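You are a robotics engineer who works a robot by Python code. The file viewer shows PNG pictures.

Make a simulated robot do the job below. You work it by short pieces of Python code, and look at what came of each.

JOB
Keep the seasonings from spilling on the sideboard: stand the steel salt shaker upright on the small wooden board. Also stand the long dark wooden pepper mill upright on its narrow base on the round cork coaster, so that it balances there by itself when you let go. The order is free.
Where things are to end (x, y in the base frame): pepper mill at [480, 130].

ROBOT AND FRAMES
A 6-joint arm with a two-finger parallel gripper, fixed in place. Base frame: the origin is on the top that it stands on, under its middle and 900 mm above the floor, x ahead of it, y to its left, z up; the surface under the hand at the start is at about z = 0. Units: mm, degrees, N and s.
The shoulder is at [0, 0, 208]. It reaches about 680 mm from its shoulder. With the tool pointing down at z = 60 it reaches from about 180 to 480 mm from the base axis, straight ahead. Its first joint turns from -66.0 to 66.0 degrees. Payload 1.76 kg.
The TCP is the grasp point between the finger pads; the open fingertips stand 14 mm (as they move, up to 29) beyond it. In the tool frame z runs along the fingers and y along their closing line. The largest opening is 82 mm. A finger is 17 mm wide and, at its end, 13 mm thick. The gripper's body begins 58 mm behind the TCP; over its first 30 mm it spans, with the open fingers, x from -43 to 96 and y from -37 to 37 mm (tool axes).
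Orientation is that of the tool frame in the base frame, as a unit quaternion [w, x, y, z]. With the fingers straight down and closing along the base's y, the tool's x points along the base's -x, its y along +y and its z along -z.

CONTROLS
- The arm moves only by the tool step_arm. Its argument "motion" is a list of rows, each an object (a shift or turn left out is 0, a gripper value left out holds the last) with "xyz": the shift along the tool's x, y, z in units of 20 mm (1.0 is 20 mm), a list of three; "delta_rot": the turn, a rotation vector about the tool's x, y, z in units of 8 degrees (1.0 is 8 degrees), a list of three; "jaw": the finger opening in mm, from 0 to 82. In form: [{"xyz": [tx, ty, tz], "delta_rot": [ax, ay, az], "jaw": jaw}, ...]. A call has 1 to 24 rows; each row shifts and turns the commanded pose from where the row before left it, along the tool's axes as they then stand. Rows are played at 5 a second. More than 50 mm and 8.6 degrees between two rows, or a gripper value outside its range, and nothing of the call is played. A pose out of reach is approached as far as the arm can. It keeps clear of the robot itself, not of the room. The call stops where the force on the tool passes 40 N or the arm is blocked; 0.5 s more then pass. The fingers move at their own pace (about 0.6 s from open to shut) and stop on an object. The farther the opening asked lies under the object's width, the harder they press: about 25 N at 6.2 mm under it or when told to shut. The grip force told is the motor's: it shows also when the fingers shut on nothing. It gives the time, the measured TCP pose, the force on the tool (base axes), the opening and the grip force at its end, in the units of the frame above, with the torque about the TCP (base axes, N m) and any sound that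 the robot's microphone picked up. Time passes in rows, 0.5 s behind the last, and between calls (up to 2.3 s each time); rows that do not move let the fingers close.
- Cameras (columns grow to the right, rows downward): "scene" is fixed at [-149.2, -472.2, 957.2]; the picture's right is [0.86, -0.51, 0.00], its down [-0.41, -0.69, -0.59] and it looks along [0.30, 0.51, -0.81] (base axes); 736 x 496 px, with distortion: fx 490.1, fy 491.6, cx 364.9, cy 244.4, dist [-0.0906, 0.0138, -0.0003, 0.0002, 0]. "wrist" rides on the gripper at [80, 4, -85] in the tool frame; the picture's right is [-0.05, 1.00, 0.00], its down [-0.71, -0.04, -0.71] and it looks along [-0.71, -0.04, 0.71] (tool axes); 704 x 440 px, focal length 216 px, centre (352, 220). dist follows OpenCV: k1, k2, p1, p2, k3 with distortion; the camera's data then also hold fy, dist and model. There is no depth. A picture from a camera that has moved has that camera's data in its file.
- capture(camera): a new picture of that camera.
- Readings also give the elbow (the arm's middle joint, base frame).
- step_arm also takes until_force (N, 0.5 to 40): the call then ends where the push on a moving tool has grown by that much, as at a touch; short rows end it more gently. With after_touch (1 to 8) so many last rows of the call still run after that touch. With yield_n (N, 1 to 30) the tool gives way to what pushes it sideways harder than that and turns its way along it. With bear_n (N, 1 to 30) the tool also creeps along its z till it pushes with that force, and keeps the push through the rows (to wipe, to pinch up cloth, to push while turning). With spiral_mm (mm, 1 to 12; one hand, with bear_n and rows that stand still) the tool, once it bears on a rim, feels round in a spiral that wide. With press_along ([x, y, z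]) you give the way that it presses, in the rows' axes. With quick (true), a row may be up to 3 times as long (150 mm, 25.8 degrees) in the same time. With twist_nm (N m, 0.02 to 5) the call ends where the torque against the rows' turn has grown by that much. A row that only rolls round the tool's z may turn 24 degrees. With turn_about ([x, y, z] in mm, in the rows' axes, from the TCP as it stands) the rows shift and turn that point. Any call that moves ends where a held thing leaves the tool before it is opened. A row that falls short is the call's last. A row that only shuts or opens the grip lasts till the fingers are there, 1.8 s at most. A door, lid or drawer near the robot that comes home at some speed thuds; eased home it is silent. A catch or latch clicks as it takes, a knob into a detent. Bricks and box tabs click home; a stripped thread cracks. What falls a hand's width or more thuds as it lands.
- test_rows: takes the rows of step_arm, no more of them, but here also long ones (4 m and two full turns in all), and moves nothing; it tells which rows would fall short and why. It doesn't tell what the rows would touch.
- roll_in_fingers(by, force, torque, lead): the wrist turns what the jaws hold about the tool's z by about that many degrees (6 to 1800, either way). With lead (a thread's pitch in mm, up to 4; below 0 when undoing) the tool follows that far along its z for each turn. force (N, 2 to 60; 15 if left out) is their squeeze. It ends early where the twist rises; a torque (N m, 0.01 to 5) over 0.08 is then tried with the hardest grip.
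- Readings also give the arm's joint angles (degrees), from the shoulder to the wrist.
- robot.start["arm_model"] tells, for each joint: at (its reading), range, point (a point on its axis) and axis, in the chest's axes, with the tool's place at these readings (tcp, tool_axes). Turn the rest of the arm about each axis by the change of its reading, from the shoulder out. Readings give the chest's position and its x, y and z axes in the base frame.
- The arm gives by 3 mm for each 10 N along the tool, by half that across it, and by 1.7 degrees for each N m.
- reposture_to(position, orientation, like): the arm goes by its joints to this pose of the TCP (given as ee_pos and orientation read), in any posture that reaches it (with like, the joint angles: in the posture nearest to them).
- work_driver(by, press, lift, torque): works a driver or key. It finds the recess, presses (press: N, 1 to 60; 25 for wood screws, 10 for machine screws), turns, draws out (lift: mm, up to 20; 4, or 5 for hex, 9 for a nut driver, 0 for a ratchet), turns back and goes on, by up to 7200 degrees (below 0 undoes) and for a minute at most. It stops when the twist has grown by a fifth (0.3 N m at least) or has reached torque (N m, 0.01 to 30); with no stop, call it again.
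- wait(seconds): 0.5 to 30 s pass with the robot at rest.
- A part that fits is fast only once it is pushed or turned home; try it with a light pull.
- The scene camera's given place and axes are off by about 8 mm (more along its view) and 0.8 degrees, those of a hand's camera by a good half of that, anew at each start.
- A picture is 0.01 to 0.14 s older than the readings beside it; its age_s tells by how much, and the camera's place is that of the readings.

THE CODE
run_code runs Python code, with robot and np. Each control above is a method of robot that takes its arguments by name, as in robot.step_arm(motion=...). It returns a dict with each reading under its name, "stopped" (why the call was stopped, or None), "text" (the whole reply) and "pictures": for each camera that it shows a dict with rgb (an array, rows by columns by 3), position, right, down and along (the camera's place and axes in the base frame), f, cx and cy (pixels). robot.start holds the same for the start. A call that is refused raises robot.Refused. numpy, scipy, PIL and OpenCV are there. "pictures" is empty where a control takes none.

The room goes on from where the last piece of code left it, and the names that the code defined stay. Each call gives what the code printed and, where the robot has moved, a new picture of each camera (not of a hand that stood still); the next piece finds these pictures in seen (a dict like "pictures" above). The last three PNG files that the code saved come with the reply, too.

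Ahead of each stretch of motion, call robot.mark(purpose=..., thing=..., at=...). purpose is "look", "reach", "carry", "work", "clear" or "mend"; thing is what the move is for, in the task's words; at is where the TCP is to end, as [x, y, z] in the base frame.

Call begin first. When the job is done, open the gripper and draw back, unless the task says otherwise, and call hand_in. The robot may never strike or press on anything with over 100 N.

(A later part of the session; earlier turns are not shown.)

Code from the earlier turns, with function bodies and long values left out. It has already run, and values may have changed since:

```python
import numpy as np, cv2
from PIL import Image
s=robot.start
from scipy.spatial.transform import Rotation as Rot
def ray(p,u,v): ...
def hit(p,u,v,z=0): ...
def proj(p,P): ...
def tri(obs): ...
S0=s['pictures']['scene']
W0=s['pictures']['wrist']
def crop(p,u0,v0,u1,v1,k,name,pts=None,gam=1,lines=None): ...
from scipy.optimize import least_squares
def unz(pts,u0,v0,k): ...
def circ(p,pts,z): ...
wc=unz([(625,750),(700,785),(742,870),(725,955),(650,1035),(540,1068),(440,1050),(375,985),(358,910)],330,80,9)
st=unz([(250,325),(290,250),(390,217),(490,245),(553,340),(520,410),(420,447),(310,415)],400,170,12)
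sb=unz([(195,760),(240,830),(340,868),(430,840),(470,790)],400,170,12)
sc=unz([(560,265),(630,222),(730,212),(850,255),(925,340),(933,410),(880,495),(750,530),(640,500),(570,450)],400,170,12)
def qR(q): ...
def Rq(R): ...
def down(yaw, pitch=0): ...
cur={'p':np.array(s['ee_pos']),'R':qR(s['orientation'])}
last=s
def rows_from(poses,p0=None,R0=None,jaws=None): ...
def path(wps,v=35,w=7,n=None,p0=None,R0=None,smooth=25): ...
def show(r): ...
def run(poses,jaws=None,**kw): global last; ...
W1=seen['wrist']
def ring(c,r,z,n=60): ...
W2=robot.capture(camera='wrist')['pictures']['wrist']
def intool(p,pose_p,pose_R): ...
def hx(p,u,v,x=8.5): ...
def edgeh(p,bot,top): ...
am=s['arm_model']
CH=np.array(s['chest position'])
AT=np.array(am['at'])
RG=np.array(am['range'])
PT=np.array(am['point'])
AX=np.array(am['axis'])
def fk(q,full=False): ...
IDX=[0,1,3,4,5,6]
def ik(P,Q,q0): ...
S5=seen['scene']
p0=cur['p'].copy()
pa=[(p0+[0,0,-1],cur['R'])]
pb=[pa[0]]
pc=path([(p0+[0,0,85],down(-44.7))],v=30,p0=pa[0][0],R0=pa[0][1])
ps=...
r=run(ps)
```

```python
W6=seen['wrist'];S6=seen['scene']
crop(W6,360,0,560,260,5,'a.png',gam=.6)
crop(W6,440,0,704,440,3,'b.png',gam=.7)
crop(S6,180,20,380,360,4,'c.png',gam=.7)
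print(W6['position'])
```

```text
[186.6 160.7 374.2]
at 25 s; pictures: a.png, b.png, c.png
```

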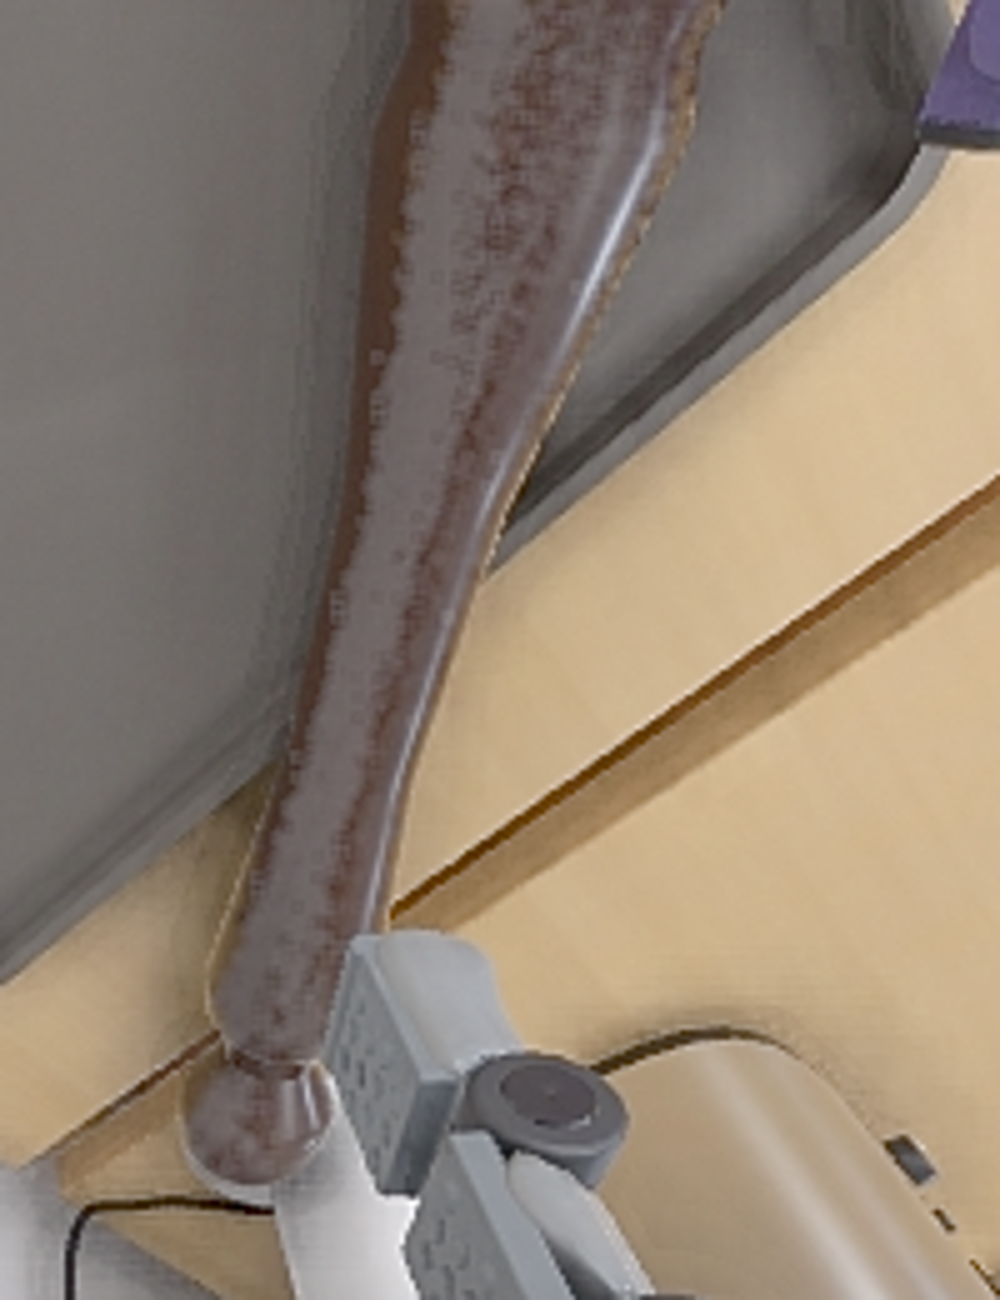

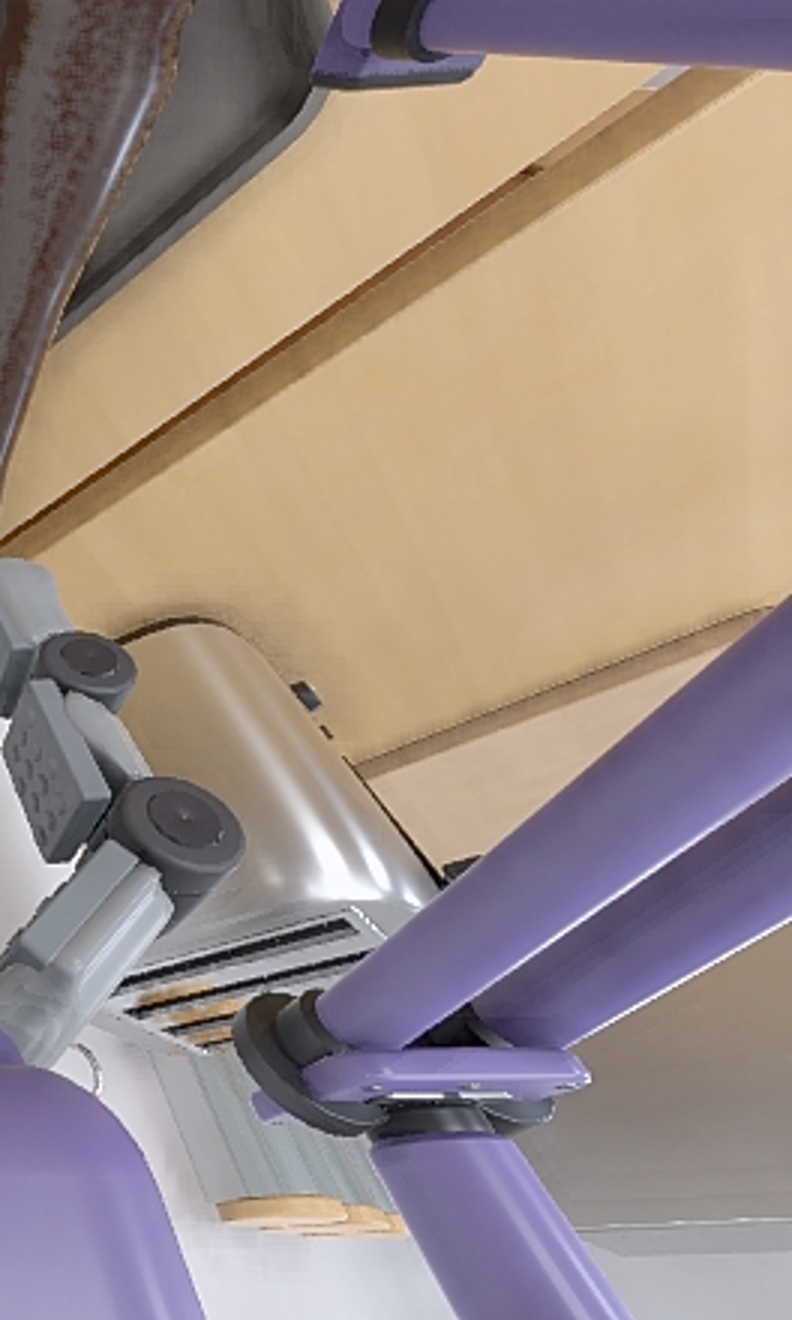

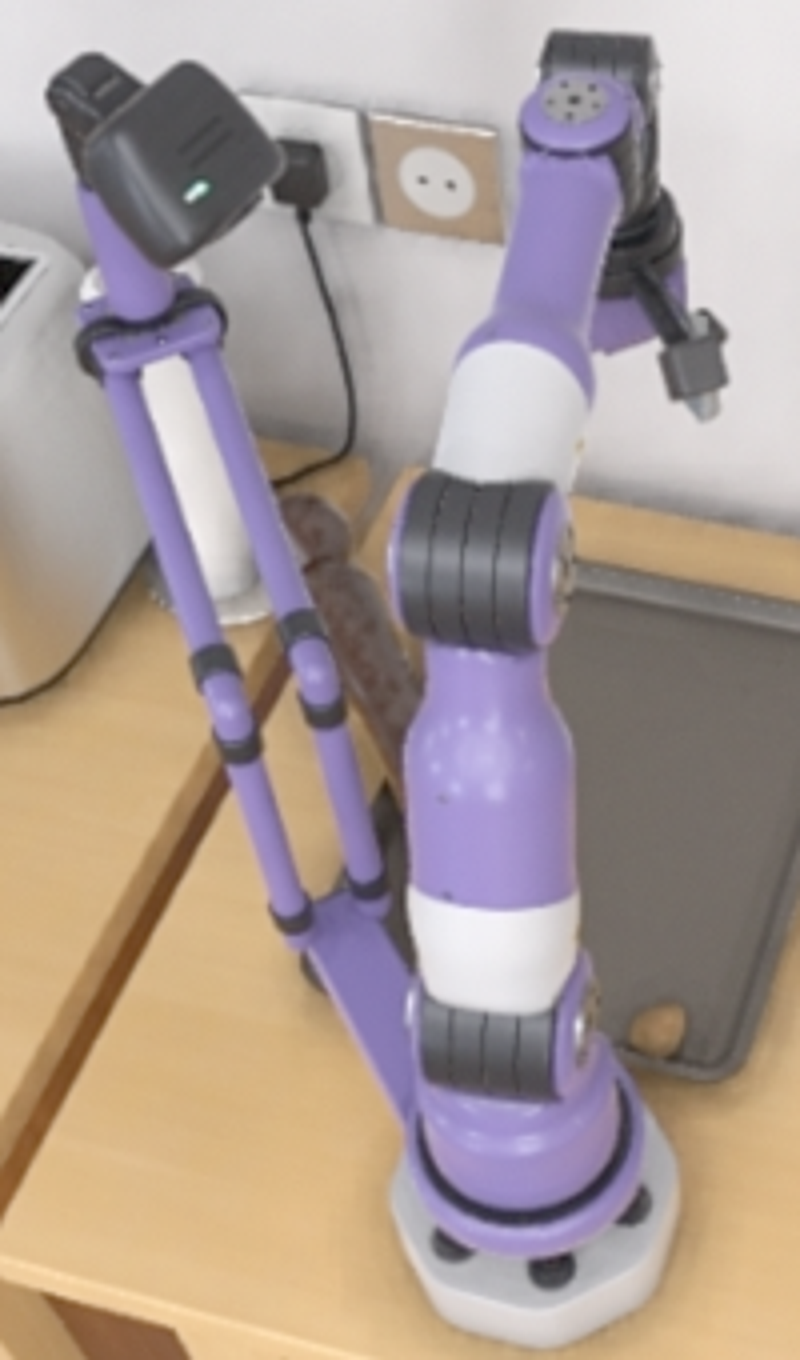

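```python
head=tri([(W6,*unz([(258,1120)],360,0,5)[0]),(S5,*unz([(232,178)],230,130,8)[0])]);print('head',head)
print('traycorner',tri([(W6,355,196),(S5,*unz([(618,232)],230,130,8)[0])]))
print('traycorner2',tri([(W6,231,107),(S5,397,175)]))
print('coaster',hit(W6,103,8,4))
print('mast plate corner',tri([(W6,*unz([(318,78)],440,0,3)[0]),(S6,*unz([(390,905)],180,20,4)[0])]))
print('mast top',tri([(W6,*unz([(325,1030)],440,0,3)[0]),(S6,*unz([(200,330)],180,20,4)[0])]))
wl=unz([(410,10),(405,55),(375,140),(362,300),(345,480),(322,600),(290,740),(250,850),(212,980)],360,0,5)
wr=unz([(725,10),(700,60),(692,130),(625,270),(550,430),(490,560),(445,680),(408,800),(390,900)],360,0,5)
sl_=unz([(215,275),(268,430),(310,530),(375,660),(420,780),(450,890),(490,970)],230,130,8)
sr_=unz([(352,285),(400,400),(440,490),(490,600),(550,700),(620,775),(665,840)],230,130,8)
def plane(p,a,b):
    o,d1=ray(p,*a);o,d2=ray(p,*b);n=np.cross(d1,d2);return o,n/np.linalg.norm(n)
def mid(a,b):return tuple((np.array(a)+b)/2)
o1,n1=plane(W6,unz([(258,1120)],360,0,5)[0],unz([(535,135)],360,0,5)[0])
o2,n2=plane(S5,unz([(232,178)],230,130,8)[0],unz([(555,860)],230,130,8)[0])
d=np.cross(n1,n2);d/=np.linalg.norm(d);d*=np.sign(d[1])
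P=np.linalg.solve(np.array([n1,n2,[0,1,0]]),[n1@o1,n2@o2,300]);print('axis',P,d*100)
def prof(p,pts,P,d):
    out=[]
    for uv in pts:
        o,e=ray(p,*uv);n=np.cross(e,d);n/=np.linalg.norm(n)
        t=np.linalg.lstsq(np.c_[d,-e],o-P,rcond=None)[0]
        out.append((t[0],(o-P)@n))
    return np.array(out)
for p,pts in((W6,wl),(W6,wr),(S5,sl_),(S5,sr_)):print(prof(p,pts,P,d).T)
```

```text
head (array([ 89.8, 467.3,  84.2]), [1.153989439029964, 1.153989439029897])
traycorner (array([196.6, 413.3,  55.4]), [2.2089489719816258, 2.208948971981614])
traycorner2 (array([379.2, 260.5,  27. ]), [4.229448662899453, 4.229448662899712])
coaster [493.2 148.3   4. ]
mast plate corner (array([  3. , 180.2,  83.9]), [8.341307080962439, 8.341307080962512])
mast top (array([ 29.7, 379.7, 319.4]), [4.098877981645168, 4.09887798164534])
axis [ 75.1 300.   69.4] [ 8.8 99.3  8.4]
[[-134.8 -128.  -114.3  -85.7  -48.1  -18.7   21.2   58.3  109.4]
 [  31.6   30.6   33.1   28.4   22.7   21.4   21.1   25.5   28.4]]
[[-134.9 -127.8 -117.3  -94.1  -63.2  -33.6   -2.5   33.    65.9]
 [ -28.5  -27.1  -30.1  -26.5  -22.1  -18.1  -16.5  -16.8  -20.9]]
[[ 136.3   70.4   28.5  -25.2  -70.7 -109.3 -139. ]
 [ -17.9  -23.1  -24.1  -22.7  -25.4  -30.8  -29.9]]
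[[ 109.2   59.7   21.9  -22.9  -64.4  -98.5 -125. ]
 [  19.7   17.6   16.6   15.7   18.8   27.4   30.8]]
at 25 s; pictures: none, as the robot has not moved
```

```python
def tile(items,name,k=8,h=24,gam=.6):
    ims=[]
    for p,u,v in items:
        a=np.pad(p['rgb'],((h,h),(h,h),(0,0)))[v:v+2*h,u:u+2*h]
        a=(255*(a/255.)**gam).astype(np.uint8)
        ims.append(np.array(Image.fromarray(a).resize((2*h*k,2*h*k),Image.BICUBIC)))
    while len(ims)%3:ims.append(np.zeros_like(ims[0]))
    Image.fromarray(np.vstack([np.hstack(ims[i:i+3]) for i in range(0,len(ims),3)])).save(name)
items=[(W0,481,120),(W1,520,118),(W2,635,65),(W6,240,105),(W6,355,185),(W6,540,35),(S5,390,180),(S5,310,165),(S0,358,282)]
tile(items,'a.png')
crop(W6,40,0,160,50,8,'b.png')
crop(S6,450,310,540,400,10,'c.png')
```

```text
at 25 s; pictures: a.png, b.png, c.png
```

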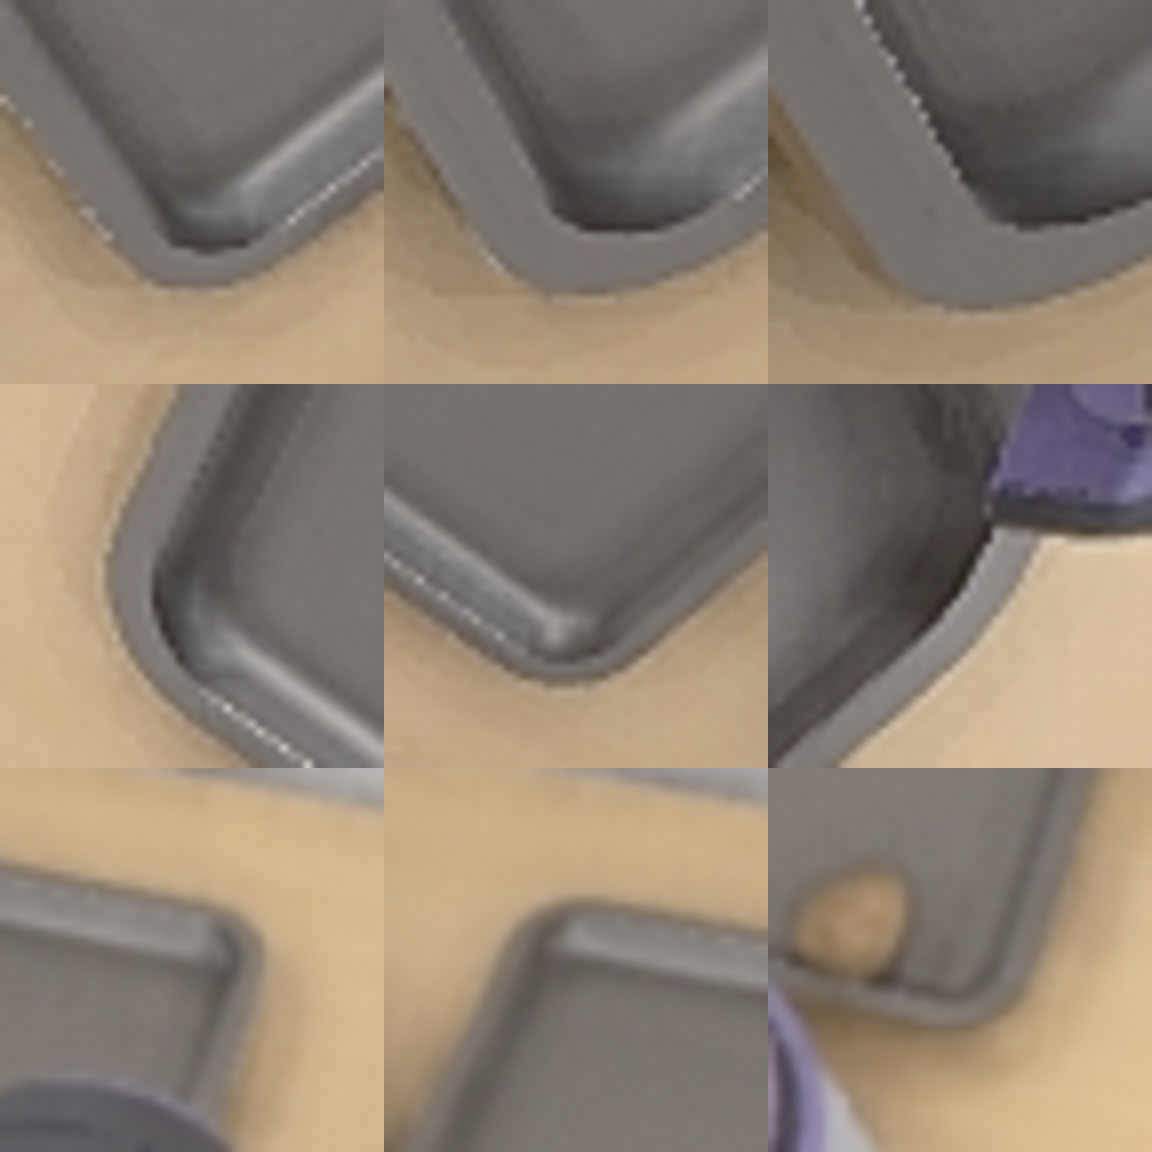

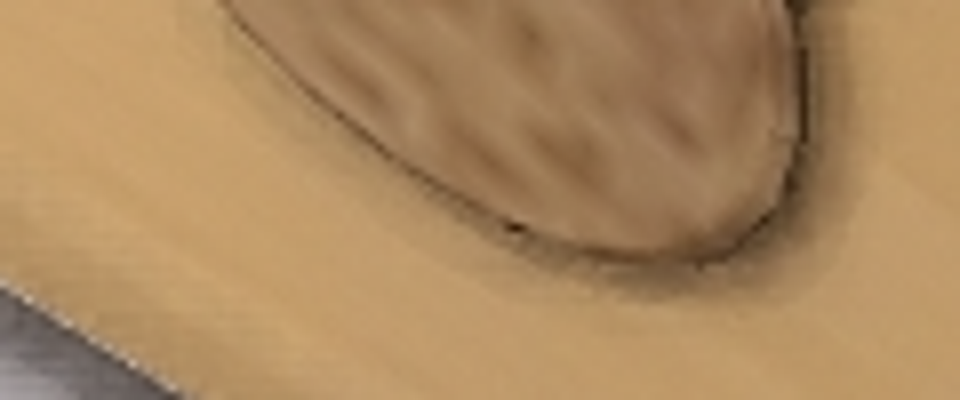

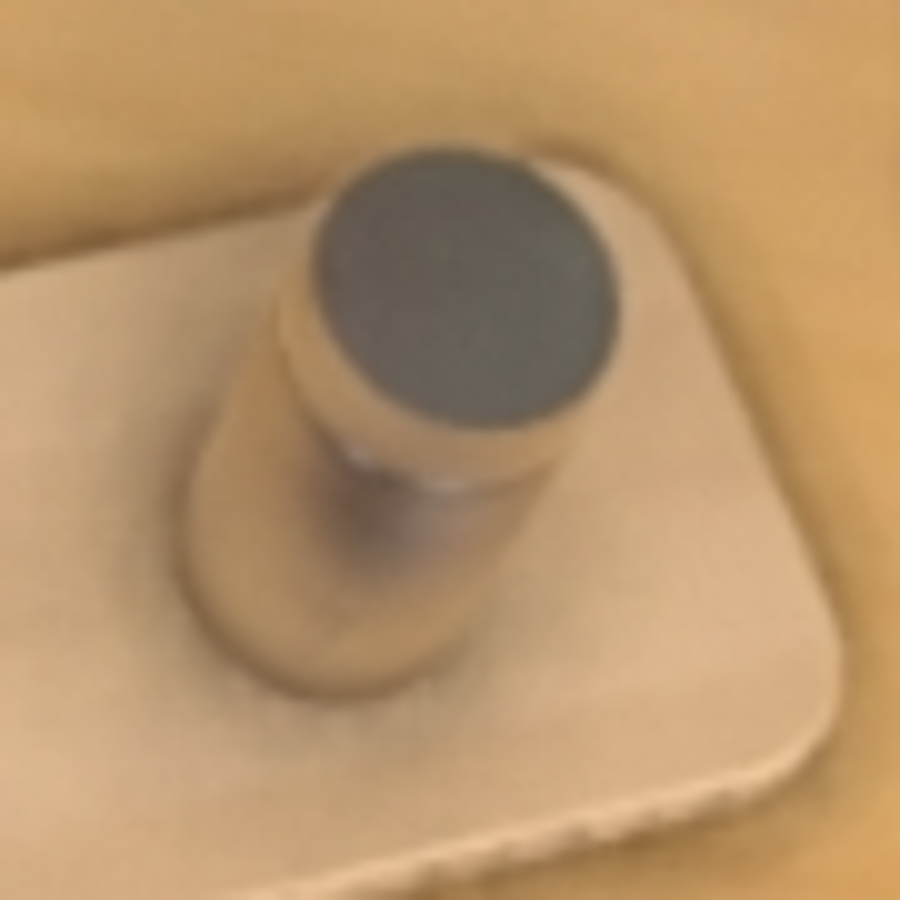

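```python
from scipy.ndimage import map_coordinates,gaussian_filter
def chroma(p):
    a=p['rgb'].astype(float)+5;return (a[...,0]-a[...,2])/(a[...,0]+a[...,2])
def edgepts(p,a,b,n=12,w=5):
    c=gaussian_filter(p['rgb'][...,0].astype(float)-p['rgb'][...,2],.6);a=np.array(a,float);b=np.array(b,float)
    t=(b-a)/np.linalg.norm(b-a);nn=np.array([-t[1],t[0]]);out=[];ss=np.arange(-w,w,.1)
    for f in np.linspace(0,1,n):
        q=a+f*(b-a);pp=q+np.outer(ss,nn);v=map_coordinates(c,[pp[:,1],pp[:,0]],order=3,mode='nearest');g=np.abs(np.gradient(v))
        out.append(tuple(pp[np.argmax(g)]))
    return out
tray_obs={'W0':edgepts(W0,(384,3),(470,123))+edgepts(W0,(495,126),(655,6)),
 'W1':edgepts(W1,(438,5),(508,123))+edgepts(W1,(540,123),(698,21)),
 'W2':edgepts(W2,(580,5),(622,72),6)+edgepts(W2,(660,73),(700,49),6),
 'W6':edgepts(W6,(272,4),(233,92))+edgepts(W6,(243,123),(345,195))+edgepts(W6,(368,191),(408,158),6)+edgepts(W6,(465,109),(535,50)),
 'S5':edgepts(S5,(316,158),(390,173),w=3)+edgepts(S5,(301,164),(289,188),6,w=3)+edgepts(S5,(398,182),(393,200),4,w=3),
 'S6':edgepts(S6,(398,184),(367,283),w=3)}
cams={'W0':W0,'W1':W1,'W2':W2,'W6':W6,'S0':S0,'S5':S5,'S6':S6}
wc6=unz([(230,10),(330,110),(430,185),(530,232),(640,258),(730,245),(785,190),(800,100),(795,30)],40,0,8)
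st6=unz([(315,260),(350,185),(440,148),(540,172),(605,245),(618,320),(575,400),(480,430),(390,400),(335,335)],450,310,10)
wt0=unz([(450,483),(560,510),(625,575),(641,650),(610,745),(520,830),(420,856),(310,825),(240,730),(240,650),(290,560),(370,500)],330,80,9)
wb0=unz([(222,300),(252,230),(312,181),(380,164),(448,179),(507,221),(537,272)],330,80,9)
wt1=unz([(590,410),(700,435),(780,500),(812,600),(775,705),(680,772),(590,790),(480,760),(395,685),(370,590),(405,500),(490,435)],230,50,5)
wc1=unz([(830,632),(890,665),(920,740),(895,805),(830,850),(760,862),(680,848),(630,805)],230,50,5)
def corr(p,x):
    # x: shift (camera axes) and rotation vector (deg, camera axes)
    M=np.array([p['right'],p['down'],p['along']]).T;q=dict(p)
    q['position']=np.array(p['position'])+M@x[:3];M2=M@Rot.from_rotvec(np.radians(x[3:6])).as_matrix()
    q['right'],q['down'],q['along']=M2.T;return q
def hits(p,pts,z):
    P=np.array([hit(p,u,v,z) for u,v in pts]);return P[:,:2],np.linalg.norm(P-p['position'],axis=1)/p['f']
def res(x,verbose=False):
    C={k:corr(p,x[:6] if k[0]=='W' else x[6:12]) for k,p in cams.items()};out=[]
    tx,ty,ta,tl,tw,tz=x[12:18];co=x[18:22];sh=x[22:26];s2=x[26:28]
    for k,pts in tray_obs.items():
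        P,sc_=hits(C[k],pts,tz);c,s_=np.cos(np.radians(ta)),np.sin(np.radians(ta));Q=np.abs((P-[tx,ty])@np.array([[c,-s_],[s_,c]]))-[tl,tw]
        out.append(Q.max(1)/sc_/.7)
    for k,pts in(('W0',wc),('W1',wc1),('W6',wc6),('S0',sc)):
        P,sc_=hits(C[k],pts,co[3]);out.append((np.linalg.norm(P-co[:2],axis=1)-co[2])/sc_/.7)
    for k,pts in(('W0',wt0),('W1',wt1),('S0',st)):
        P,sc_=hits(C[k],pts,sh[3]);out.append((np.linalg.norm(P-sh[:2],axis=1)-sh[2])/sc_/.5)
    for k,pts in(('W0',wb0),('S0',sb)):
        P,sc_=hits(C[k],pts,1);out.append((np.linalg.norm(P-sh[:2],axis=1)-29.8)/sc_/.8)
    P,sc_=hits(C['S6'],st6,sh[3]+20);out.append((np.linalg.norm(P-s2,axis=1)-sh[2])/sc_/.5)
    out.append((s2-[245.7,-259])/[1.5,1.5]);out.append([(co[3]-5)/2])
    out.append(x[:12]/np.array([3,3,3,.4,.4,.4,6,6,10,.7,.7,.7]))
    if verbose:print([round(float(np.sqrt(np.mean(np.square(o)))),2) for o in out])
    return np.concatenate(out)
x0=np.r_[np.zeros(12),170,230,45,180,135,22,481,127,45,4,350,85,29,130,245.7,-259]
sol=least_squares(res,x0,loss='soft_l1');X=sol.x;res(X,True)
np.set_printoptions(precision=2);print(X[:6],X[6:12],X[12:18],X[18:22],X[22:],sep='\n')
```

```text
[0.32, 0.27, 0.51, 0.18, 0.44, 0.41, 0.49, 0.51, 0.4, 0.37, 0.56, 0.78, 0.6, 0.34, 0.44, 0.48, 0.33, 0.49, 0.82]
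[ 3.07 -0.58  5.73  0.18 -0.07  0.03]
[-0.65 -7.17  5.2  -0.38 -0.4  -0.64]
[155.08 227.45  45.03 194.58 134.73  19.48]
[479.84 128.73  44.52   4.01]
[ 349.99   87.5    27.88  130.64  246.39 -258.93]
at 25 s; pictures: none, as the robot has not moved
```

```python
np.set_printoptions(precision=1)
cw=lambda p:corr(p,X[:6]);cs=lambda p:corr(p,X[6:12])
W6c=cw(W6);S5c=cs(S5);S6c=cs(S6)
print('head',tri([(W6c,*unz([(258,1120)],360,0,5)[0]),(S5c,*unz([(232,178)],230,130,8)[0])]))
def axis_of(x):
    P=np.array([x[0],300,x[1]]);d=np.array([x[2],1,x[3]]);return P,d/np.linalg.norm(d)
def symres(x):
    P,d=axis_of(x);out=[]
    for p,l,r_ in((W6c,wl,wr),(S5c,sl_,sr_)):
        a=prof(p,l,P,d);b=prof(p,r_,P,d);a=a[np.argsort(a[:,0])];b=b[np.argsort(b[:,0])]
        out+=list(np.interp(b[:,0],a[:,0],a[:,1])+b[:,1])
    return out
so=least_squares(symres,[66,45,.09,.06],loss='soft_l1');P,d=axis_of(so.x);print(P,d*100,so.fun)
for p,pts in((W6c,wl),(W6c,wr),(S5c,sl_),(S5c,sr_)):print(prof(p,pts,P,d).T)
print('tip',prof(W6c,unz([(250,1183),(270,1062)],360,0,5),P,d))
print('plate corner',tri([(W6c,*unz([(318,78)],440,0,3)[0]),(S6c,*unz([(390,905)],180,20,4)[0])]))
print('rod foot',tri([(W6c,*unz([(400,15)],440,0,3)[0]),(S6c,*unz([(367,885)],180,20,4)[0])]))
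print('rod top',tri([(W6c,*unz([(325,1020)],440,0,3)[0]),(S6c,*unz([(190,335)],180,20,4)[0])]))
print('bracket R',tri([(W6c,*unz([(310,1080)],440,0,3)[0]),(S6c,*unz([(215,320)],180,20,4)[0])]))
print('bracket L',tri([(W6c,*unz([(585,1075)],440,0,3)[0]),(S6c,*unz([(93,352)],180,20,4)[0])]))
```

```text
head (array([ 82.5, 486.2,  64.4]), [1.781923787188629, 1.7819237871887184])
[ 67.1 300.   44.6] [ 7.4 99.7  2.3] [ 0.3  0.7 -0.6 -0.  -0.9 -0.2  0.3  0.8 -0.4  2.7  0.8 -2.9 -2.8 -2.2
  0.2  6.8]
[[-131.2 -124.1 -109.9  -80.   -40.2   -8.7   34.5   75.3  132.5]
 [  31.3   30.3   32.8   27.8   21.8   20.3   19.9   24.5   27.6]]
[[-131.6 -124.2 -113.4  -89.2  -56.6  -25.1    8.4   47.1   83.1]
 [ -31.   -29.6  -32.8  -29.4  -25.1  -21.3  -19.9  -20.6  -25.3]]
[[ 168.1   97.1   52.3   -4.9  -53.   -93.7 -124.9]
 [ -14.5  -20.5  -21.9  -21.   -24.1  -29.9  -29.3]]
[[ 137.9   84.8   44.5   -3.1  -47.2  -83.3 -111.1]
 [  23.9   21.1   19.6   18.2   20.8   29.2   32.3]]
tip [[236.1  -7.9]
 [166.5  -1.8]]
plate corner (array([ -2.6, 184.7,  77. ]), [6.709828234023653, 6.709828234023631])
rod foot (array([ -8.3, 175.8, 103. ]), [1.483757395373178, 1.483757395373139])
rod top (array([ 17.1, 394.2, 307.7]), [3.160154002731545, 3.1601540027316877])
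bracket R (array([ 31.8, 388.1, 321. ]), [1.2074798602891335, 1.2074798602889847])
bracket L (array([-34.8, 383.6, 325.3]), [3.3172749459811155, 3.317274945981177])
at 25 s; pictures: none, as the robot has not moved
```

```python
A0=np.array([66.5,300,42.5]);D=np.array([.074,1,.02]);D/=np.linalg.norm(D)
def graspR(th,D=D):
    x=-D;z=np.array([0,0,-1.]);z-=x*(z@x);z/=np.linalg.norm(z)
    z=Rot.from_rotvec(np.radians(th)*D).apply(z)
    return Rot.from_matrix(np.array([x,np.cross(z,x),z]).T)
for th in (12,16,20,24,28):
    R=graspR(th);z=R.apply([0,0,1])
    for back in (8,100):
        Pg=A0-back*z;q,e=ik(Pg,R,[-60,20,0,100,20,60,-20]);print(th,back,Pg,z*100,q,round(e,2))
    print(robot.test_rows(motion=rows_from([(A0-100*z,R),(A0-8*z,R)],np.array(last['ee_pos']),qR(last['orientation'])))['text'])
```

```text
12 8 [ 68.1 299.7  50.3] [-20.6   3.5 -97.8] [-64.   26.9   0.  110.1 -19.9  44.9  -7.9] 8.79
12 100 [ 87.1 296.5 140.3] [-20.6   3.5 -97.8] [-62.   16.4   0.  101.3 -26.6  63.7  -0.1] 0.0
would fall short: row 1, 2 (row 1: joint 1 at its end (1 is at the shoulder); short by 147.0 mm and 10.0 degrees; no clear posture reaches the last pose from here; it does with the tool turned by [-10.0, 11.0, 2.0] degrees about the base axes)
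16 8 [ 68.7 299.7  50.2] [-27.3   3.9 -96.1] [-63.7  28.2   0.  108.7 -22.2  46.   -6.5] 0.0
16 100 [ 93.8 296.1 138.6] [-27.3   3.9 -96.1] [-57.6  19.4   0.   98.8 -35.4  64.2   3.4] 0.0
would fall short: row 1, 2 (row 1: joint 1 at its end (1 is at the shoulder); short by 140.0 mm and 12.0 degrees; another posture of the arm reaches the last pose)
20 8 [ 69.2 299.6  50. ] [-34.    4.4 -94. ] [-60.7  30.2   0.  107.  -27.8  47.1  -5.5] 0.0
20 100 [100.5 295.6 136.5] [-34.    4.4 -94. ] [-53.5  23.    0.   95.7 -44.4  64.7   7.6] 0.0
would fall short: row 1, 2 (row 1: joint 1, 4 at its end (1 is at the shoulder); short by 125.0 mm and 13.0 degrees; another posture of the arm reaches the last pose)
24 8 [ 69.7 299.6  49.8] [-40.4   4.8 -91.3] [-57.8  32.6   0.  105.1 -33.4  48.1  -4.1] 0.0
24 100 [106.9 295.2 133.8] [-40.4   4.8 -91.3] [-49.9  27.3   0.   92.  -53.6  65.   12.4] 0.0
would fall short: row 1, 2 (row 1: joint 1, 4 at its end (1 is at the shoulder); short by 118.0 mm and 15.0 degrees; another posture of the arm reaches the last pose)
28 8 [ 70.2 299.6  49.6] [-46.7   5.2 -88.3] [-55.2  35.2   0.  102.9 -39.1  49.1  -2.4] 0.0
28 100 [113.2 294.8 130.8] [-46.7   5.2 -88.3] [-46.8  32.1   0.   87.5 -63.2  65.1  18.1] 0.0
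would fall short: row 1, 2 (row 1: joint 1, 4 at its end (1 is at the shoulder); short by 114.0 mm and 17.0 degrees; another posture of the arm reaches the last pose)
at 25 s; pictures: scene, wrist
```

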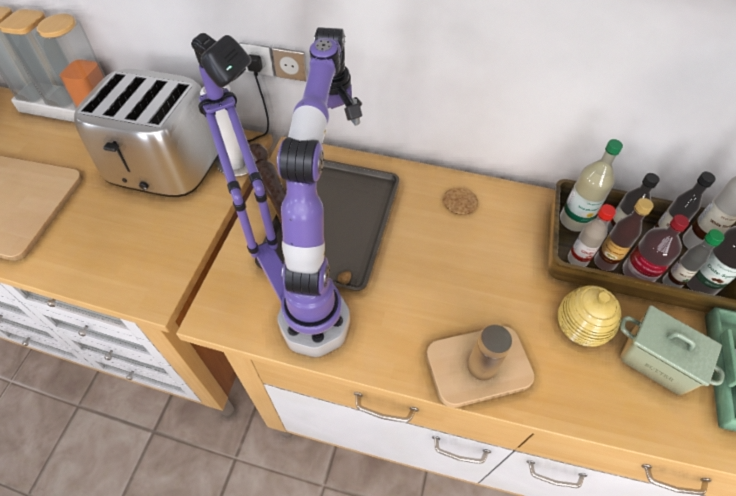

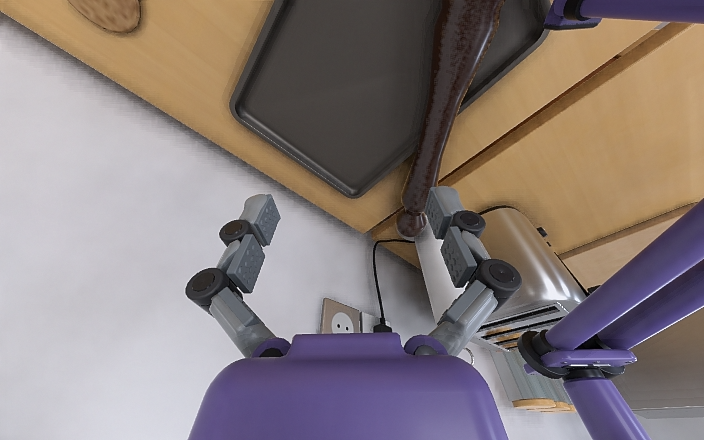

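```python
cur['p']=np.array(last['ee_pos']);cur['R']=qR(last['orientation'])
def ikpath(ps,q0,pr=True):
    q=np.array(q0,float);out=[]
    for P_,Q_ in ps:
        q,e=ik(P_,Q_,q);out.append(q)
        if pr:print(np.array(P_),q,round(e,1))
    return out
TH=20;RGs=graspR(TH);zg=RGs.apply([0,0,1])
pre=A0-75*zg
ps=path([([150,272,205],down(88,0)),([122,288,160],graspR(7)),(pre,RGs)],v=28,w=5)
qs=ikpath(ps,last['joint angles'])
print(robot.test_rows(motion=rows_from(ps+[(A0-40*zg,RGs),(A0-8*zg,RGs)]))['text'])
```

```text
[188.6 242.  283.6] [-51.6   9.    0.   76.   -3.   94.7 -35.2] 0.0
[181.8 248.2 267.8] [-52.    8.8   0.   79.9 -10.7  91.1 -26.7] 0.0
[171.6 256.6 246.2] [-56.6   8.5   0.   85.2   2.2  86.1 -34.6] 0.0
[160.7 264.6 224.9] [-58.7   8.8   0.   89.7   0.5  81.4 -30.2] 0.0
[149.4 272.4 203.8] [-60.9   9.7   0.   93.5  -0.7  76.9 -26.3] 0.0
[136.5 280.6 182.6] [-60.1  11.8   0.   95.9 -11.3  73.1 -16.2] 0.0
[123.6 287.4 162.5] [-59.7  14.    0.   98.1 -17.9  68.9  -9.5] 0.0
[112.3 291.6 144.7] [-58.4  17.    0.   99.1 -25.5  65.8  -4.3] 0.0
[101.8 295.  128.1] [-57.1  20.5   0.   99.6 -32.   62.8  -0.6] 0.0
[ 94.7 296.4 117.2] [-56.1  22.9   0.   99.9 -36.1  60.8   1.3] 0.0
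[ 92.  296.7 113. ] [-55.7  23.9   0.  100.  -37.6  60.    2. ] 0.0
every row is in reach
at 25 s; pictures: scene, wrist
```

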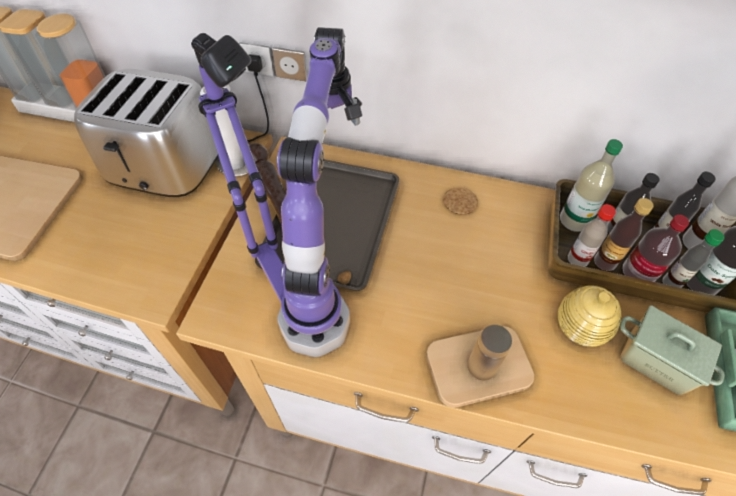

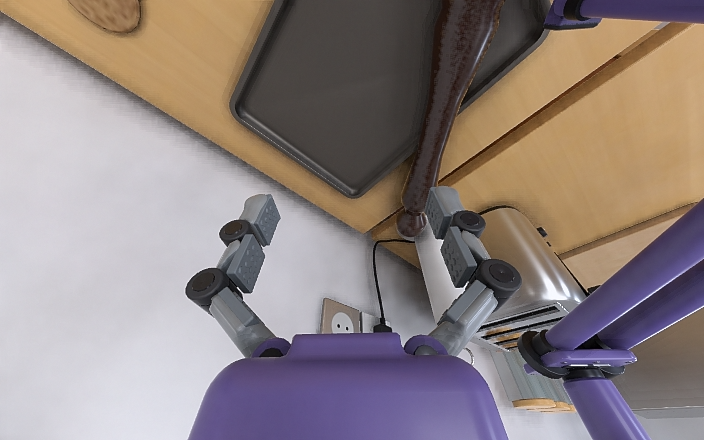

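```python
robot.mark(purpose='reach',thing='pepper mill',at=list(A0-8*zg))
r=run(ps,[68]+[None]*(len(ps)-1))
```

```text
{'time': 27.4, 'ee_pos': [89.8, 296.0, 114.7], 'orientation': [-0.112, -0.671, 0.72, 0.136], 'wrist_force': [0.7, 0.0, 0.6], 'wrist_torque': [-0.04, -0.01, 0.0], 'grip_width': 67.9, 'grasp_force': 0.0, 'joint angles': [-55.8, 23.3, 0.0, 100.7, -38.0, 59.9, 2.4], 'stopped': None}
at 27 s; pictures: scene, wrist
```

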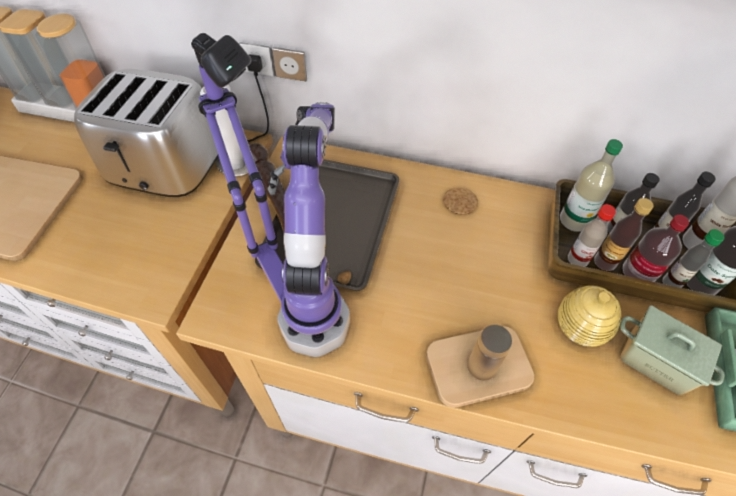

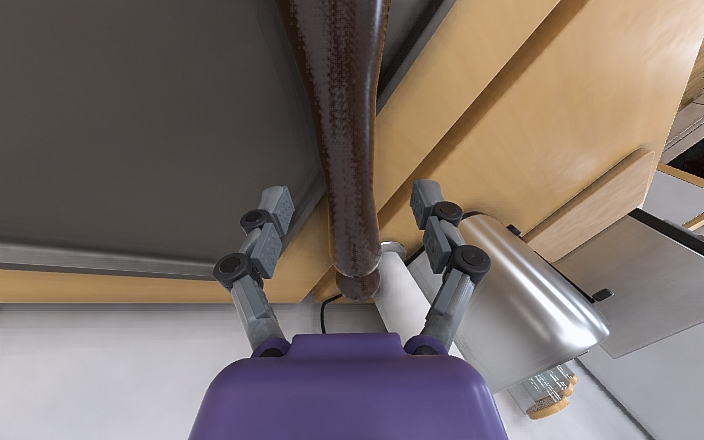

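```python
W7=seen['wrist'];r7=last
crop(W7,250,0,450,320,4,'a.png',gam=.6,pts=proj(cw(W7),A0+np.outer(np.arange(-80,221,20),D)))
```

```text
at 27 s; pictures: a.png
```

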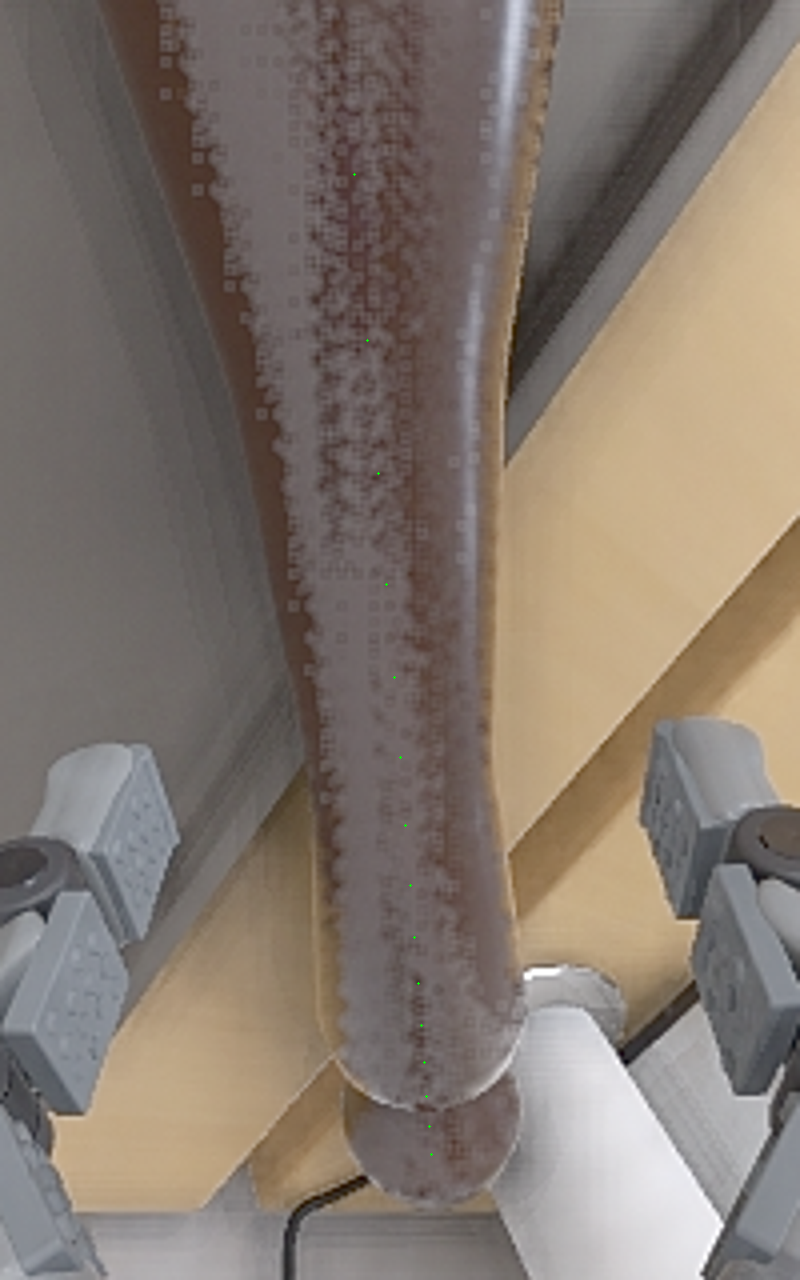

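```python
W7c=cw(W7)
l7=unz([(100,5),(140,120),(185,255),(230,385),(262,530),(290,670),(305,760),(313,860),(316,960),(320,1010)],250,0,4)
r7_=unz([(563,5),(543,150),(520,290),(505,400),(500,540),(495,680),(492,760),(508,860),(521,960),(526,1010)],250,0,4)
h7=unz([(343,1110),(352,1160),(390,1197),(435,1206),(485,1188),(515,1150),(521,1110)],250,0,4)
h6=unz([(185,1110),(195,1155),(225,1178),(260,1183),(305,1160),(330,1120),(328,1090)],360,0,5)
hs=unz([(165,130),(215,110),(265,128),(295,175),(300,215)],230,130,8)
KS=np.array([-130,-112,-80,-40,0,30,60,90,130,150.])
def mres(x):
    P,d=axis_of(x[:4]);rr=x[4:14];out=[]
    for p,pts,sg,w in((W6c,wl[2:],1,1),(W6c,wr[2:],-1,1),(W7c,l7,1,2),(W7c,r7_,-1,2),(S5c,sl_[2:],-1,.5),(S5c,sr_,1,.5)):
        a=prof(p,pts,P,d);out+=list(w*(np.abs(a[:,1])-np.interp(a[:,0],KS,rr)))
    H=P+d*x[14]
    for p,pts,w in((W6c,h6,.7),(W7c,h7,1),(S5c,hs,.4)):
        for uv in pts:
            o,e=ray(p,*uv);out.append(w*(np.linalg.norm(np.cross(H-o,e))-x[15]))
    out+=list(.05*np.diff(rr,2))
    return np.array(out)
so=least_squares(mres,np.r_[66,43,.074,.02,30,33,28,22,20,20,22,25,27,27,200,26],loss='soft_l1')
P,d=axis_of(so.x);print(P,d*100,so.x[4:],np.sqrt(np.mean(so.fun**2)));print(so.fun)
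```

```text
[ 66.7 300.   43.5] [ 6.  99.8 -0.4] [ 30.7  32.6  28.5  22.   20.4  20.1  22.4  26.4  30.9  24.4 200.2  31.1] 0.6427272620569278
[-0.1 -1.1 -0.4 -0.4 -0.3  0.3 -0.5  0.6 -0.1  0.6  0.  -0.4 -0.9 -0.5
  0.3  0.2  0.5 -0.3  0.   0.7  0.7  0.5  0.3 -0.6 -0.5  0.4  0.5 -0.7
  0.2  0.3 -2.1  0.3 -0.1  0.9 -0.8 -0.   0.3  0.4 -0.1 -0.  -1.3 -0.1
 -0.9 -1.4 -0.4 -0.9 -1.7  0.2  0.5  0.3 -0.8  0.2  0.3  0.3  0.7 -0.1
 -0.7 -0.6  0.3  0.5  0.1  0.7  0.1 -1.3 -1.8 -0.3 -0.1  0.2  0.1  0.1
  0.1  0.  -0.5]
at 27 s; pictures: none, as the robot has not moved
```

```python
cur['p']=np.array(last['ee_pos']);cur['R']=qR(last['orientation'])
A0=np.array([66.7,300,43.]);D=np.array([.062,1,.002]);D/=np.linalg.norm(D)
RGs=graspR(20,D);zg=RGs.apply([0,0,1]);G=A0-7*zg
ps=path([(A0-45*zg,RGs),(G,RGs)],v=17)
print(G,len(ps),robot.test_rows(motion=rows_from(ps))['text'])
ps+=[ps[-1]]
robot.mark(purpose='reach',thing='pepper mill',at=list(G))
r=run(ps,[None]*(len(ps)-1)+[0])
```

```text
[ 69.1 299.8  49.6] 7 every row is in reach
{'time': 30.3, 'ee_pos': [68.7, 300.1, 47.9], 'orientation': [-0.121, -0.675, 0.717, 0.126], 'wrist_force': [0.6, 0.3, -0.4], 'wrist_torque': [-0.01, 0.03, 0.02], 'grip_width': 42.4, 'grasp_force': 25.0, 'joint angles': [-61.1, 31.2, 0.0, 105.6, -27.9, 48.8, -5.2], 'stopped': None}
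at 30 s; pictures: scene, wrist
```

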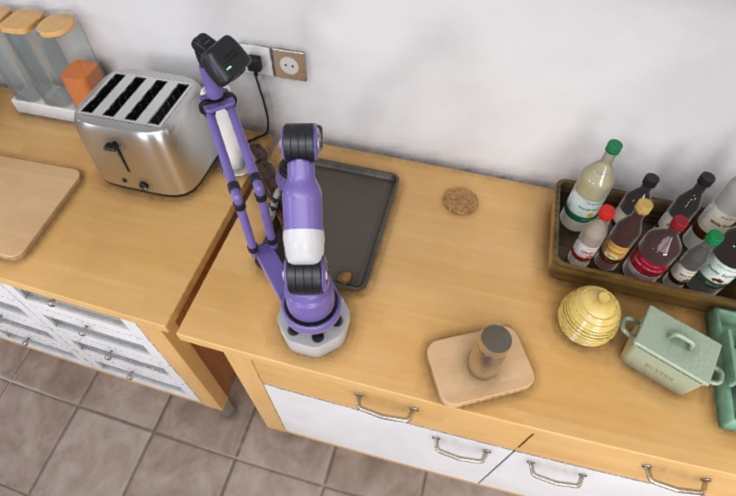

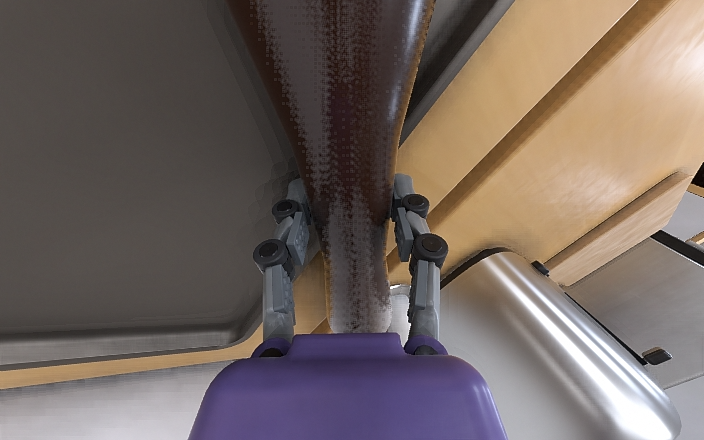

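```python
W8=seen['wrist'];r8=last
ps=path([(G+[8,0,28],RGs)],n=6)
ps+=[ps[-1]]*2
robot.mark(purpose='carry',thing='pepper mill',at=[480,129,185])
r=run(ps);print(r['text'])
```

```text
{'time': 32.2, 'ee_pos': [76.5, 299.6, 76.9], 'orientation': [-0.121, -0.674, 0.718, 0.124], 'wrist_force': [0.5, 1.6, -5.7], 'wrist_torque': [-0.11, -0.02, -0.03], 'grip_width': 42.4, 'grasp_force': 24.5, 'joint angles': [-59.6, 28.0, 0.0, 103.0, -31.4, 54.6, -2.0], 'stopped': None}
time: 32.2
ee_pos: [76.5, 299.6, 76.9]
orientation: [-0.121, -0.674, 0.718, 0.124]
wrist_force: [0.5, 1.6, -5.7]
mean force: [0.24, 0.33, -6.52]
wrist_torque: [-0.11, -0.02, -0.03]
grip_width: 42.4
grasp_force: 24.5
joint angles: [-59.6, 28.0, 0.0, 103.0, -31.4, 54.6, -2.0]
elbow: [67.3, 115.5, 397.8]
joints allow a turn about the tool's z of: [170.0, -170.0]
chest position: [-1.0, -0.5, 207.9]
chest axes: [[1.0, 0.0, 0.0], [0.0, 1.0, 0.0], [0.0, 0.0, 1.0]]
at 32 s; pictures: scene, wrist
```

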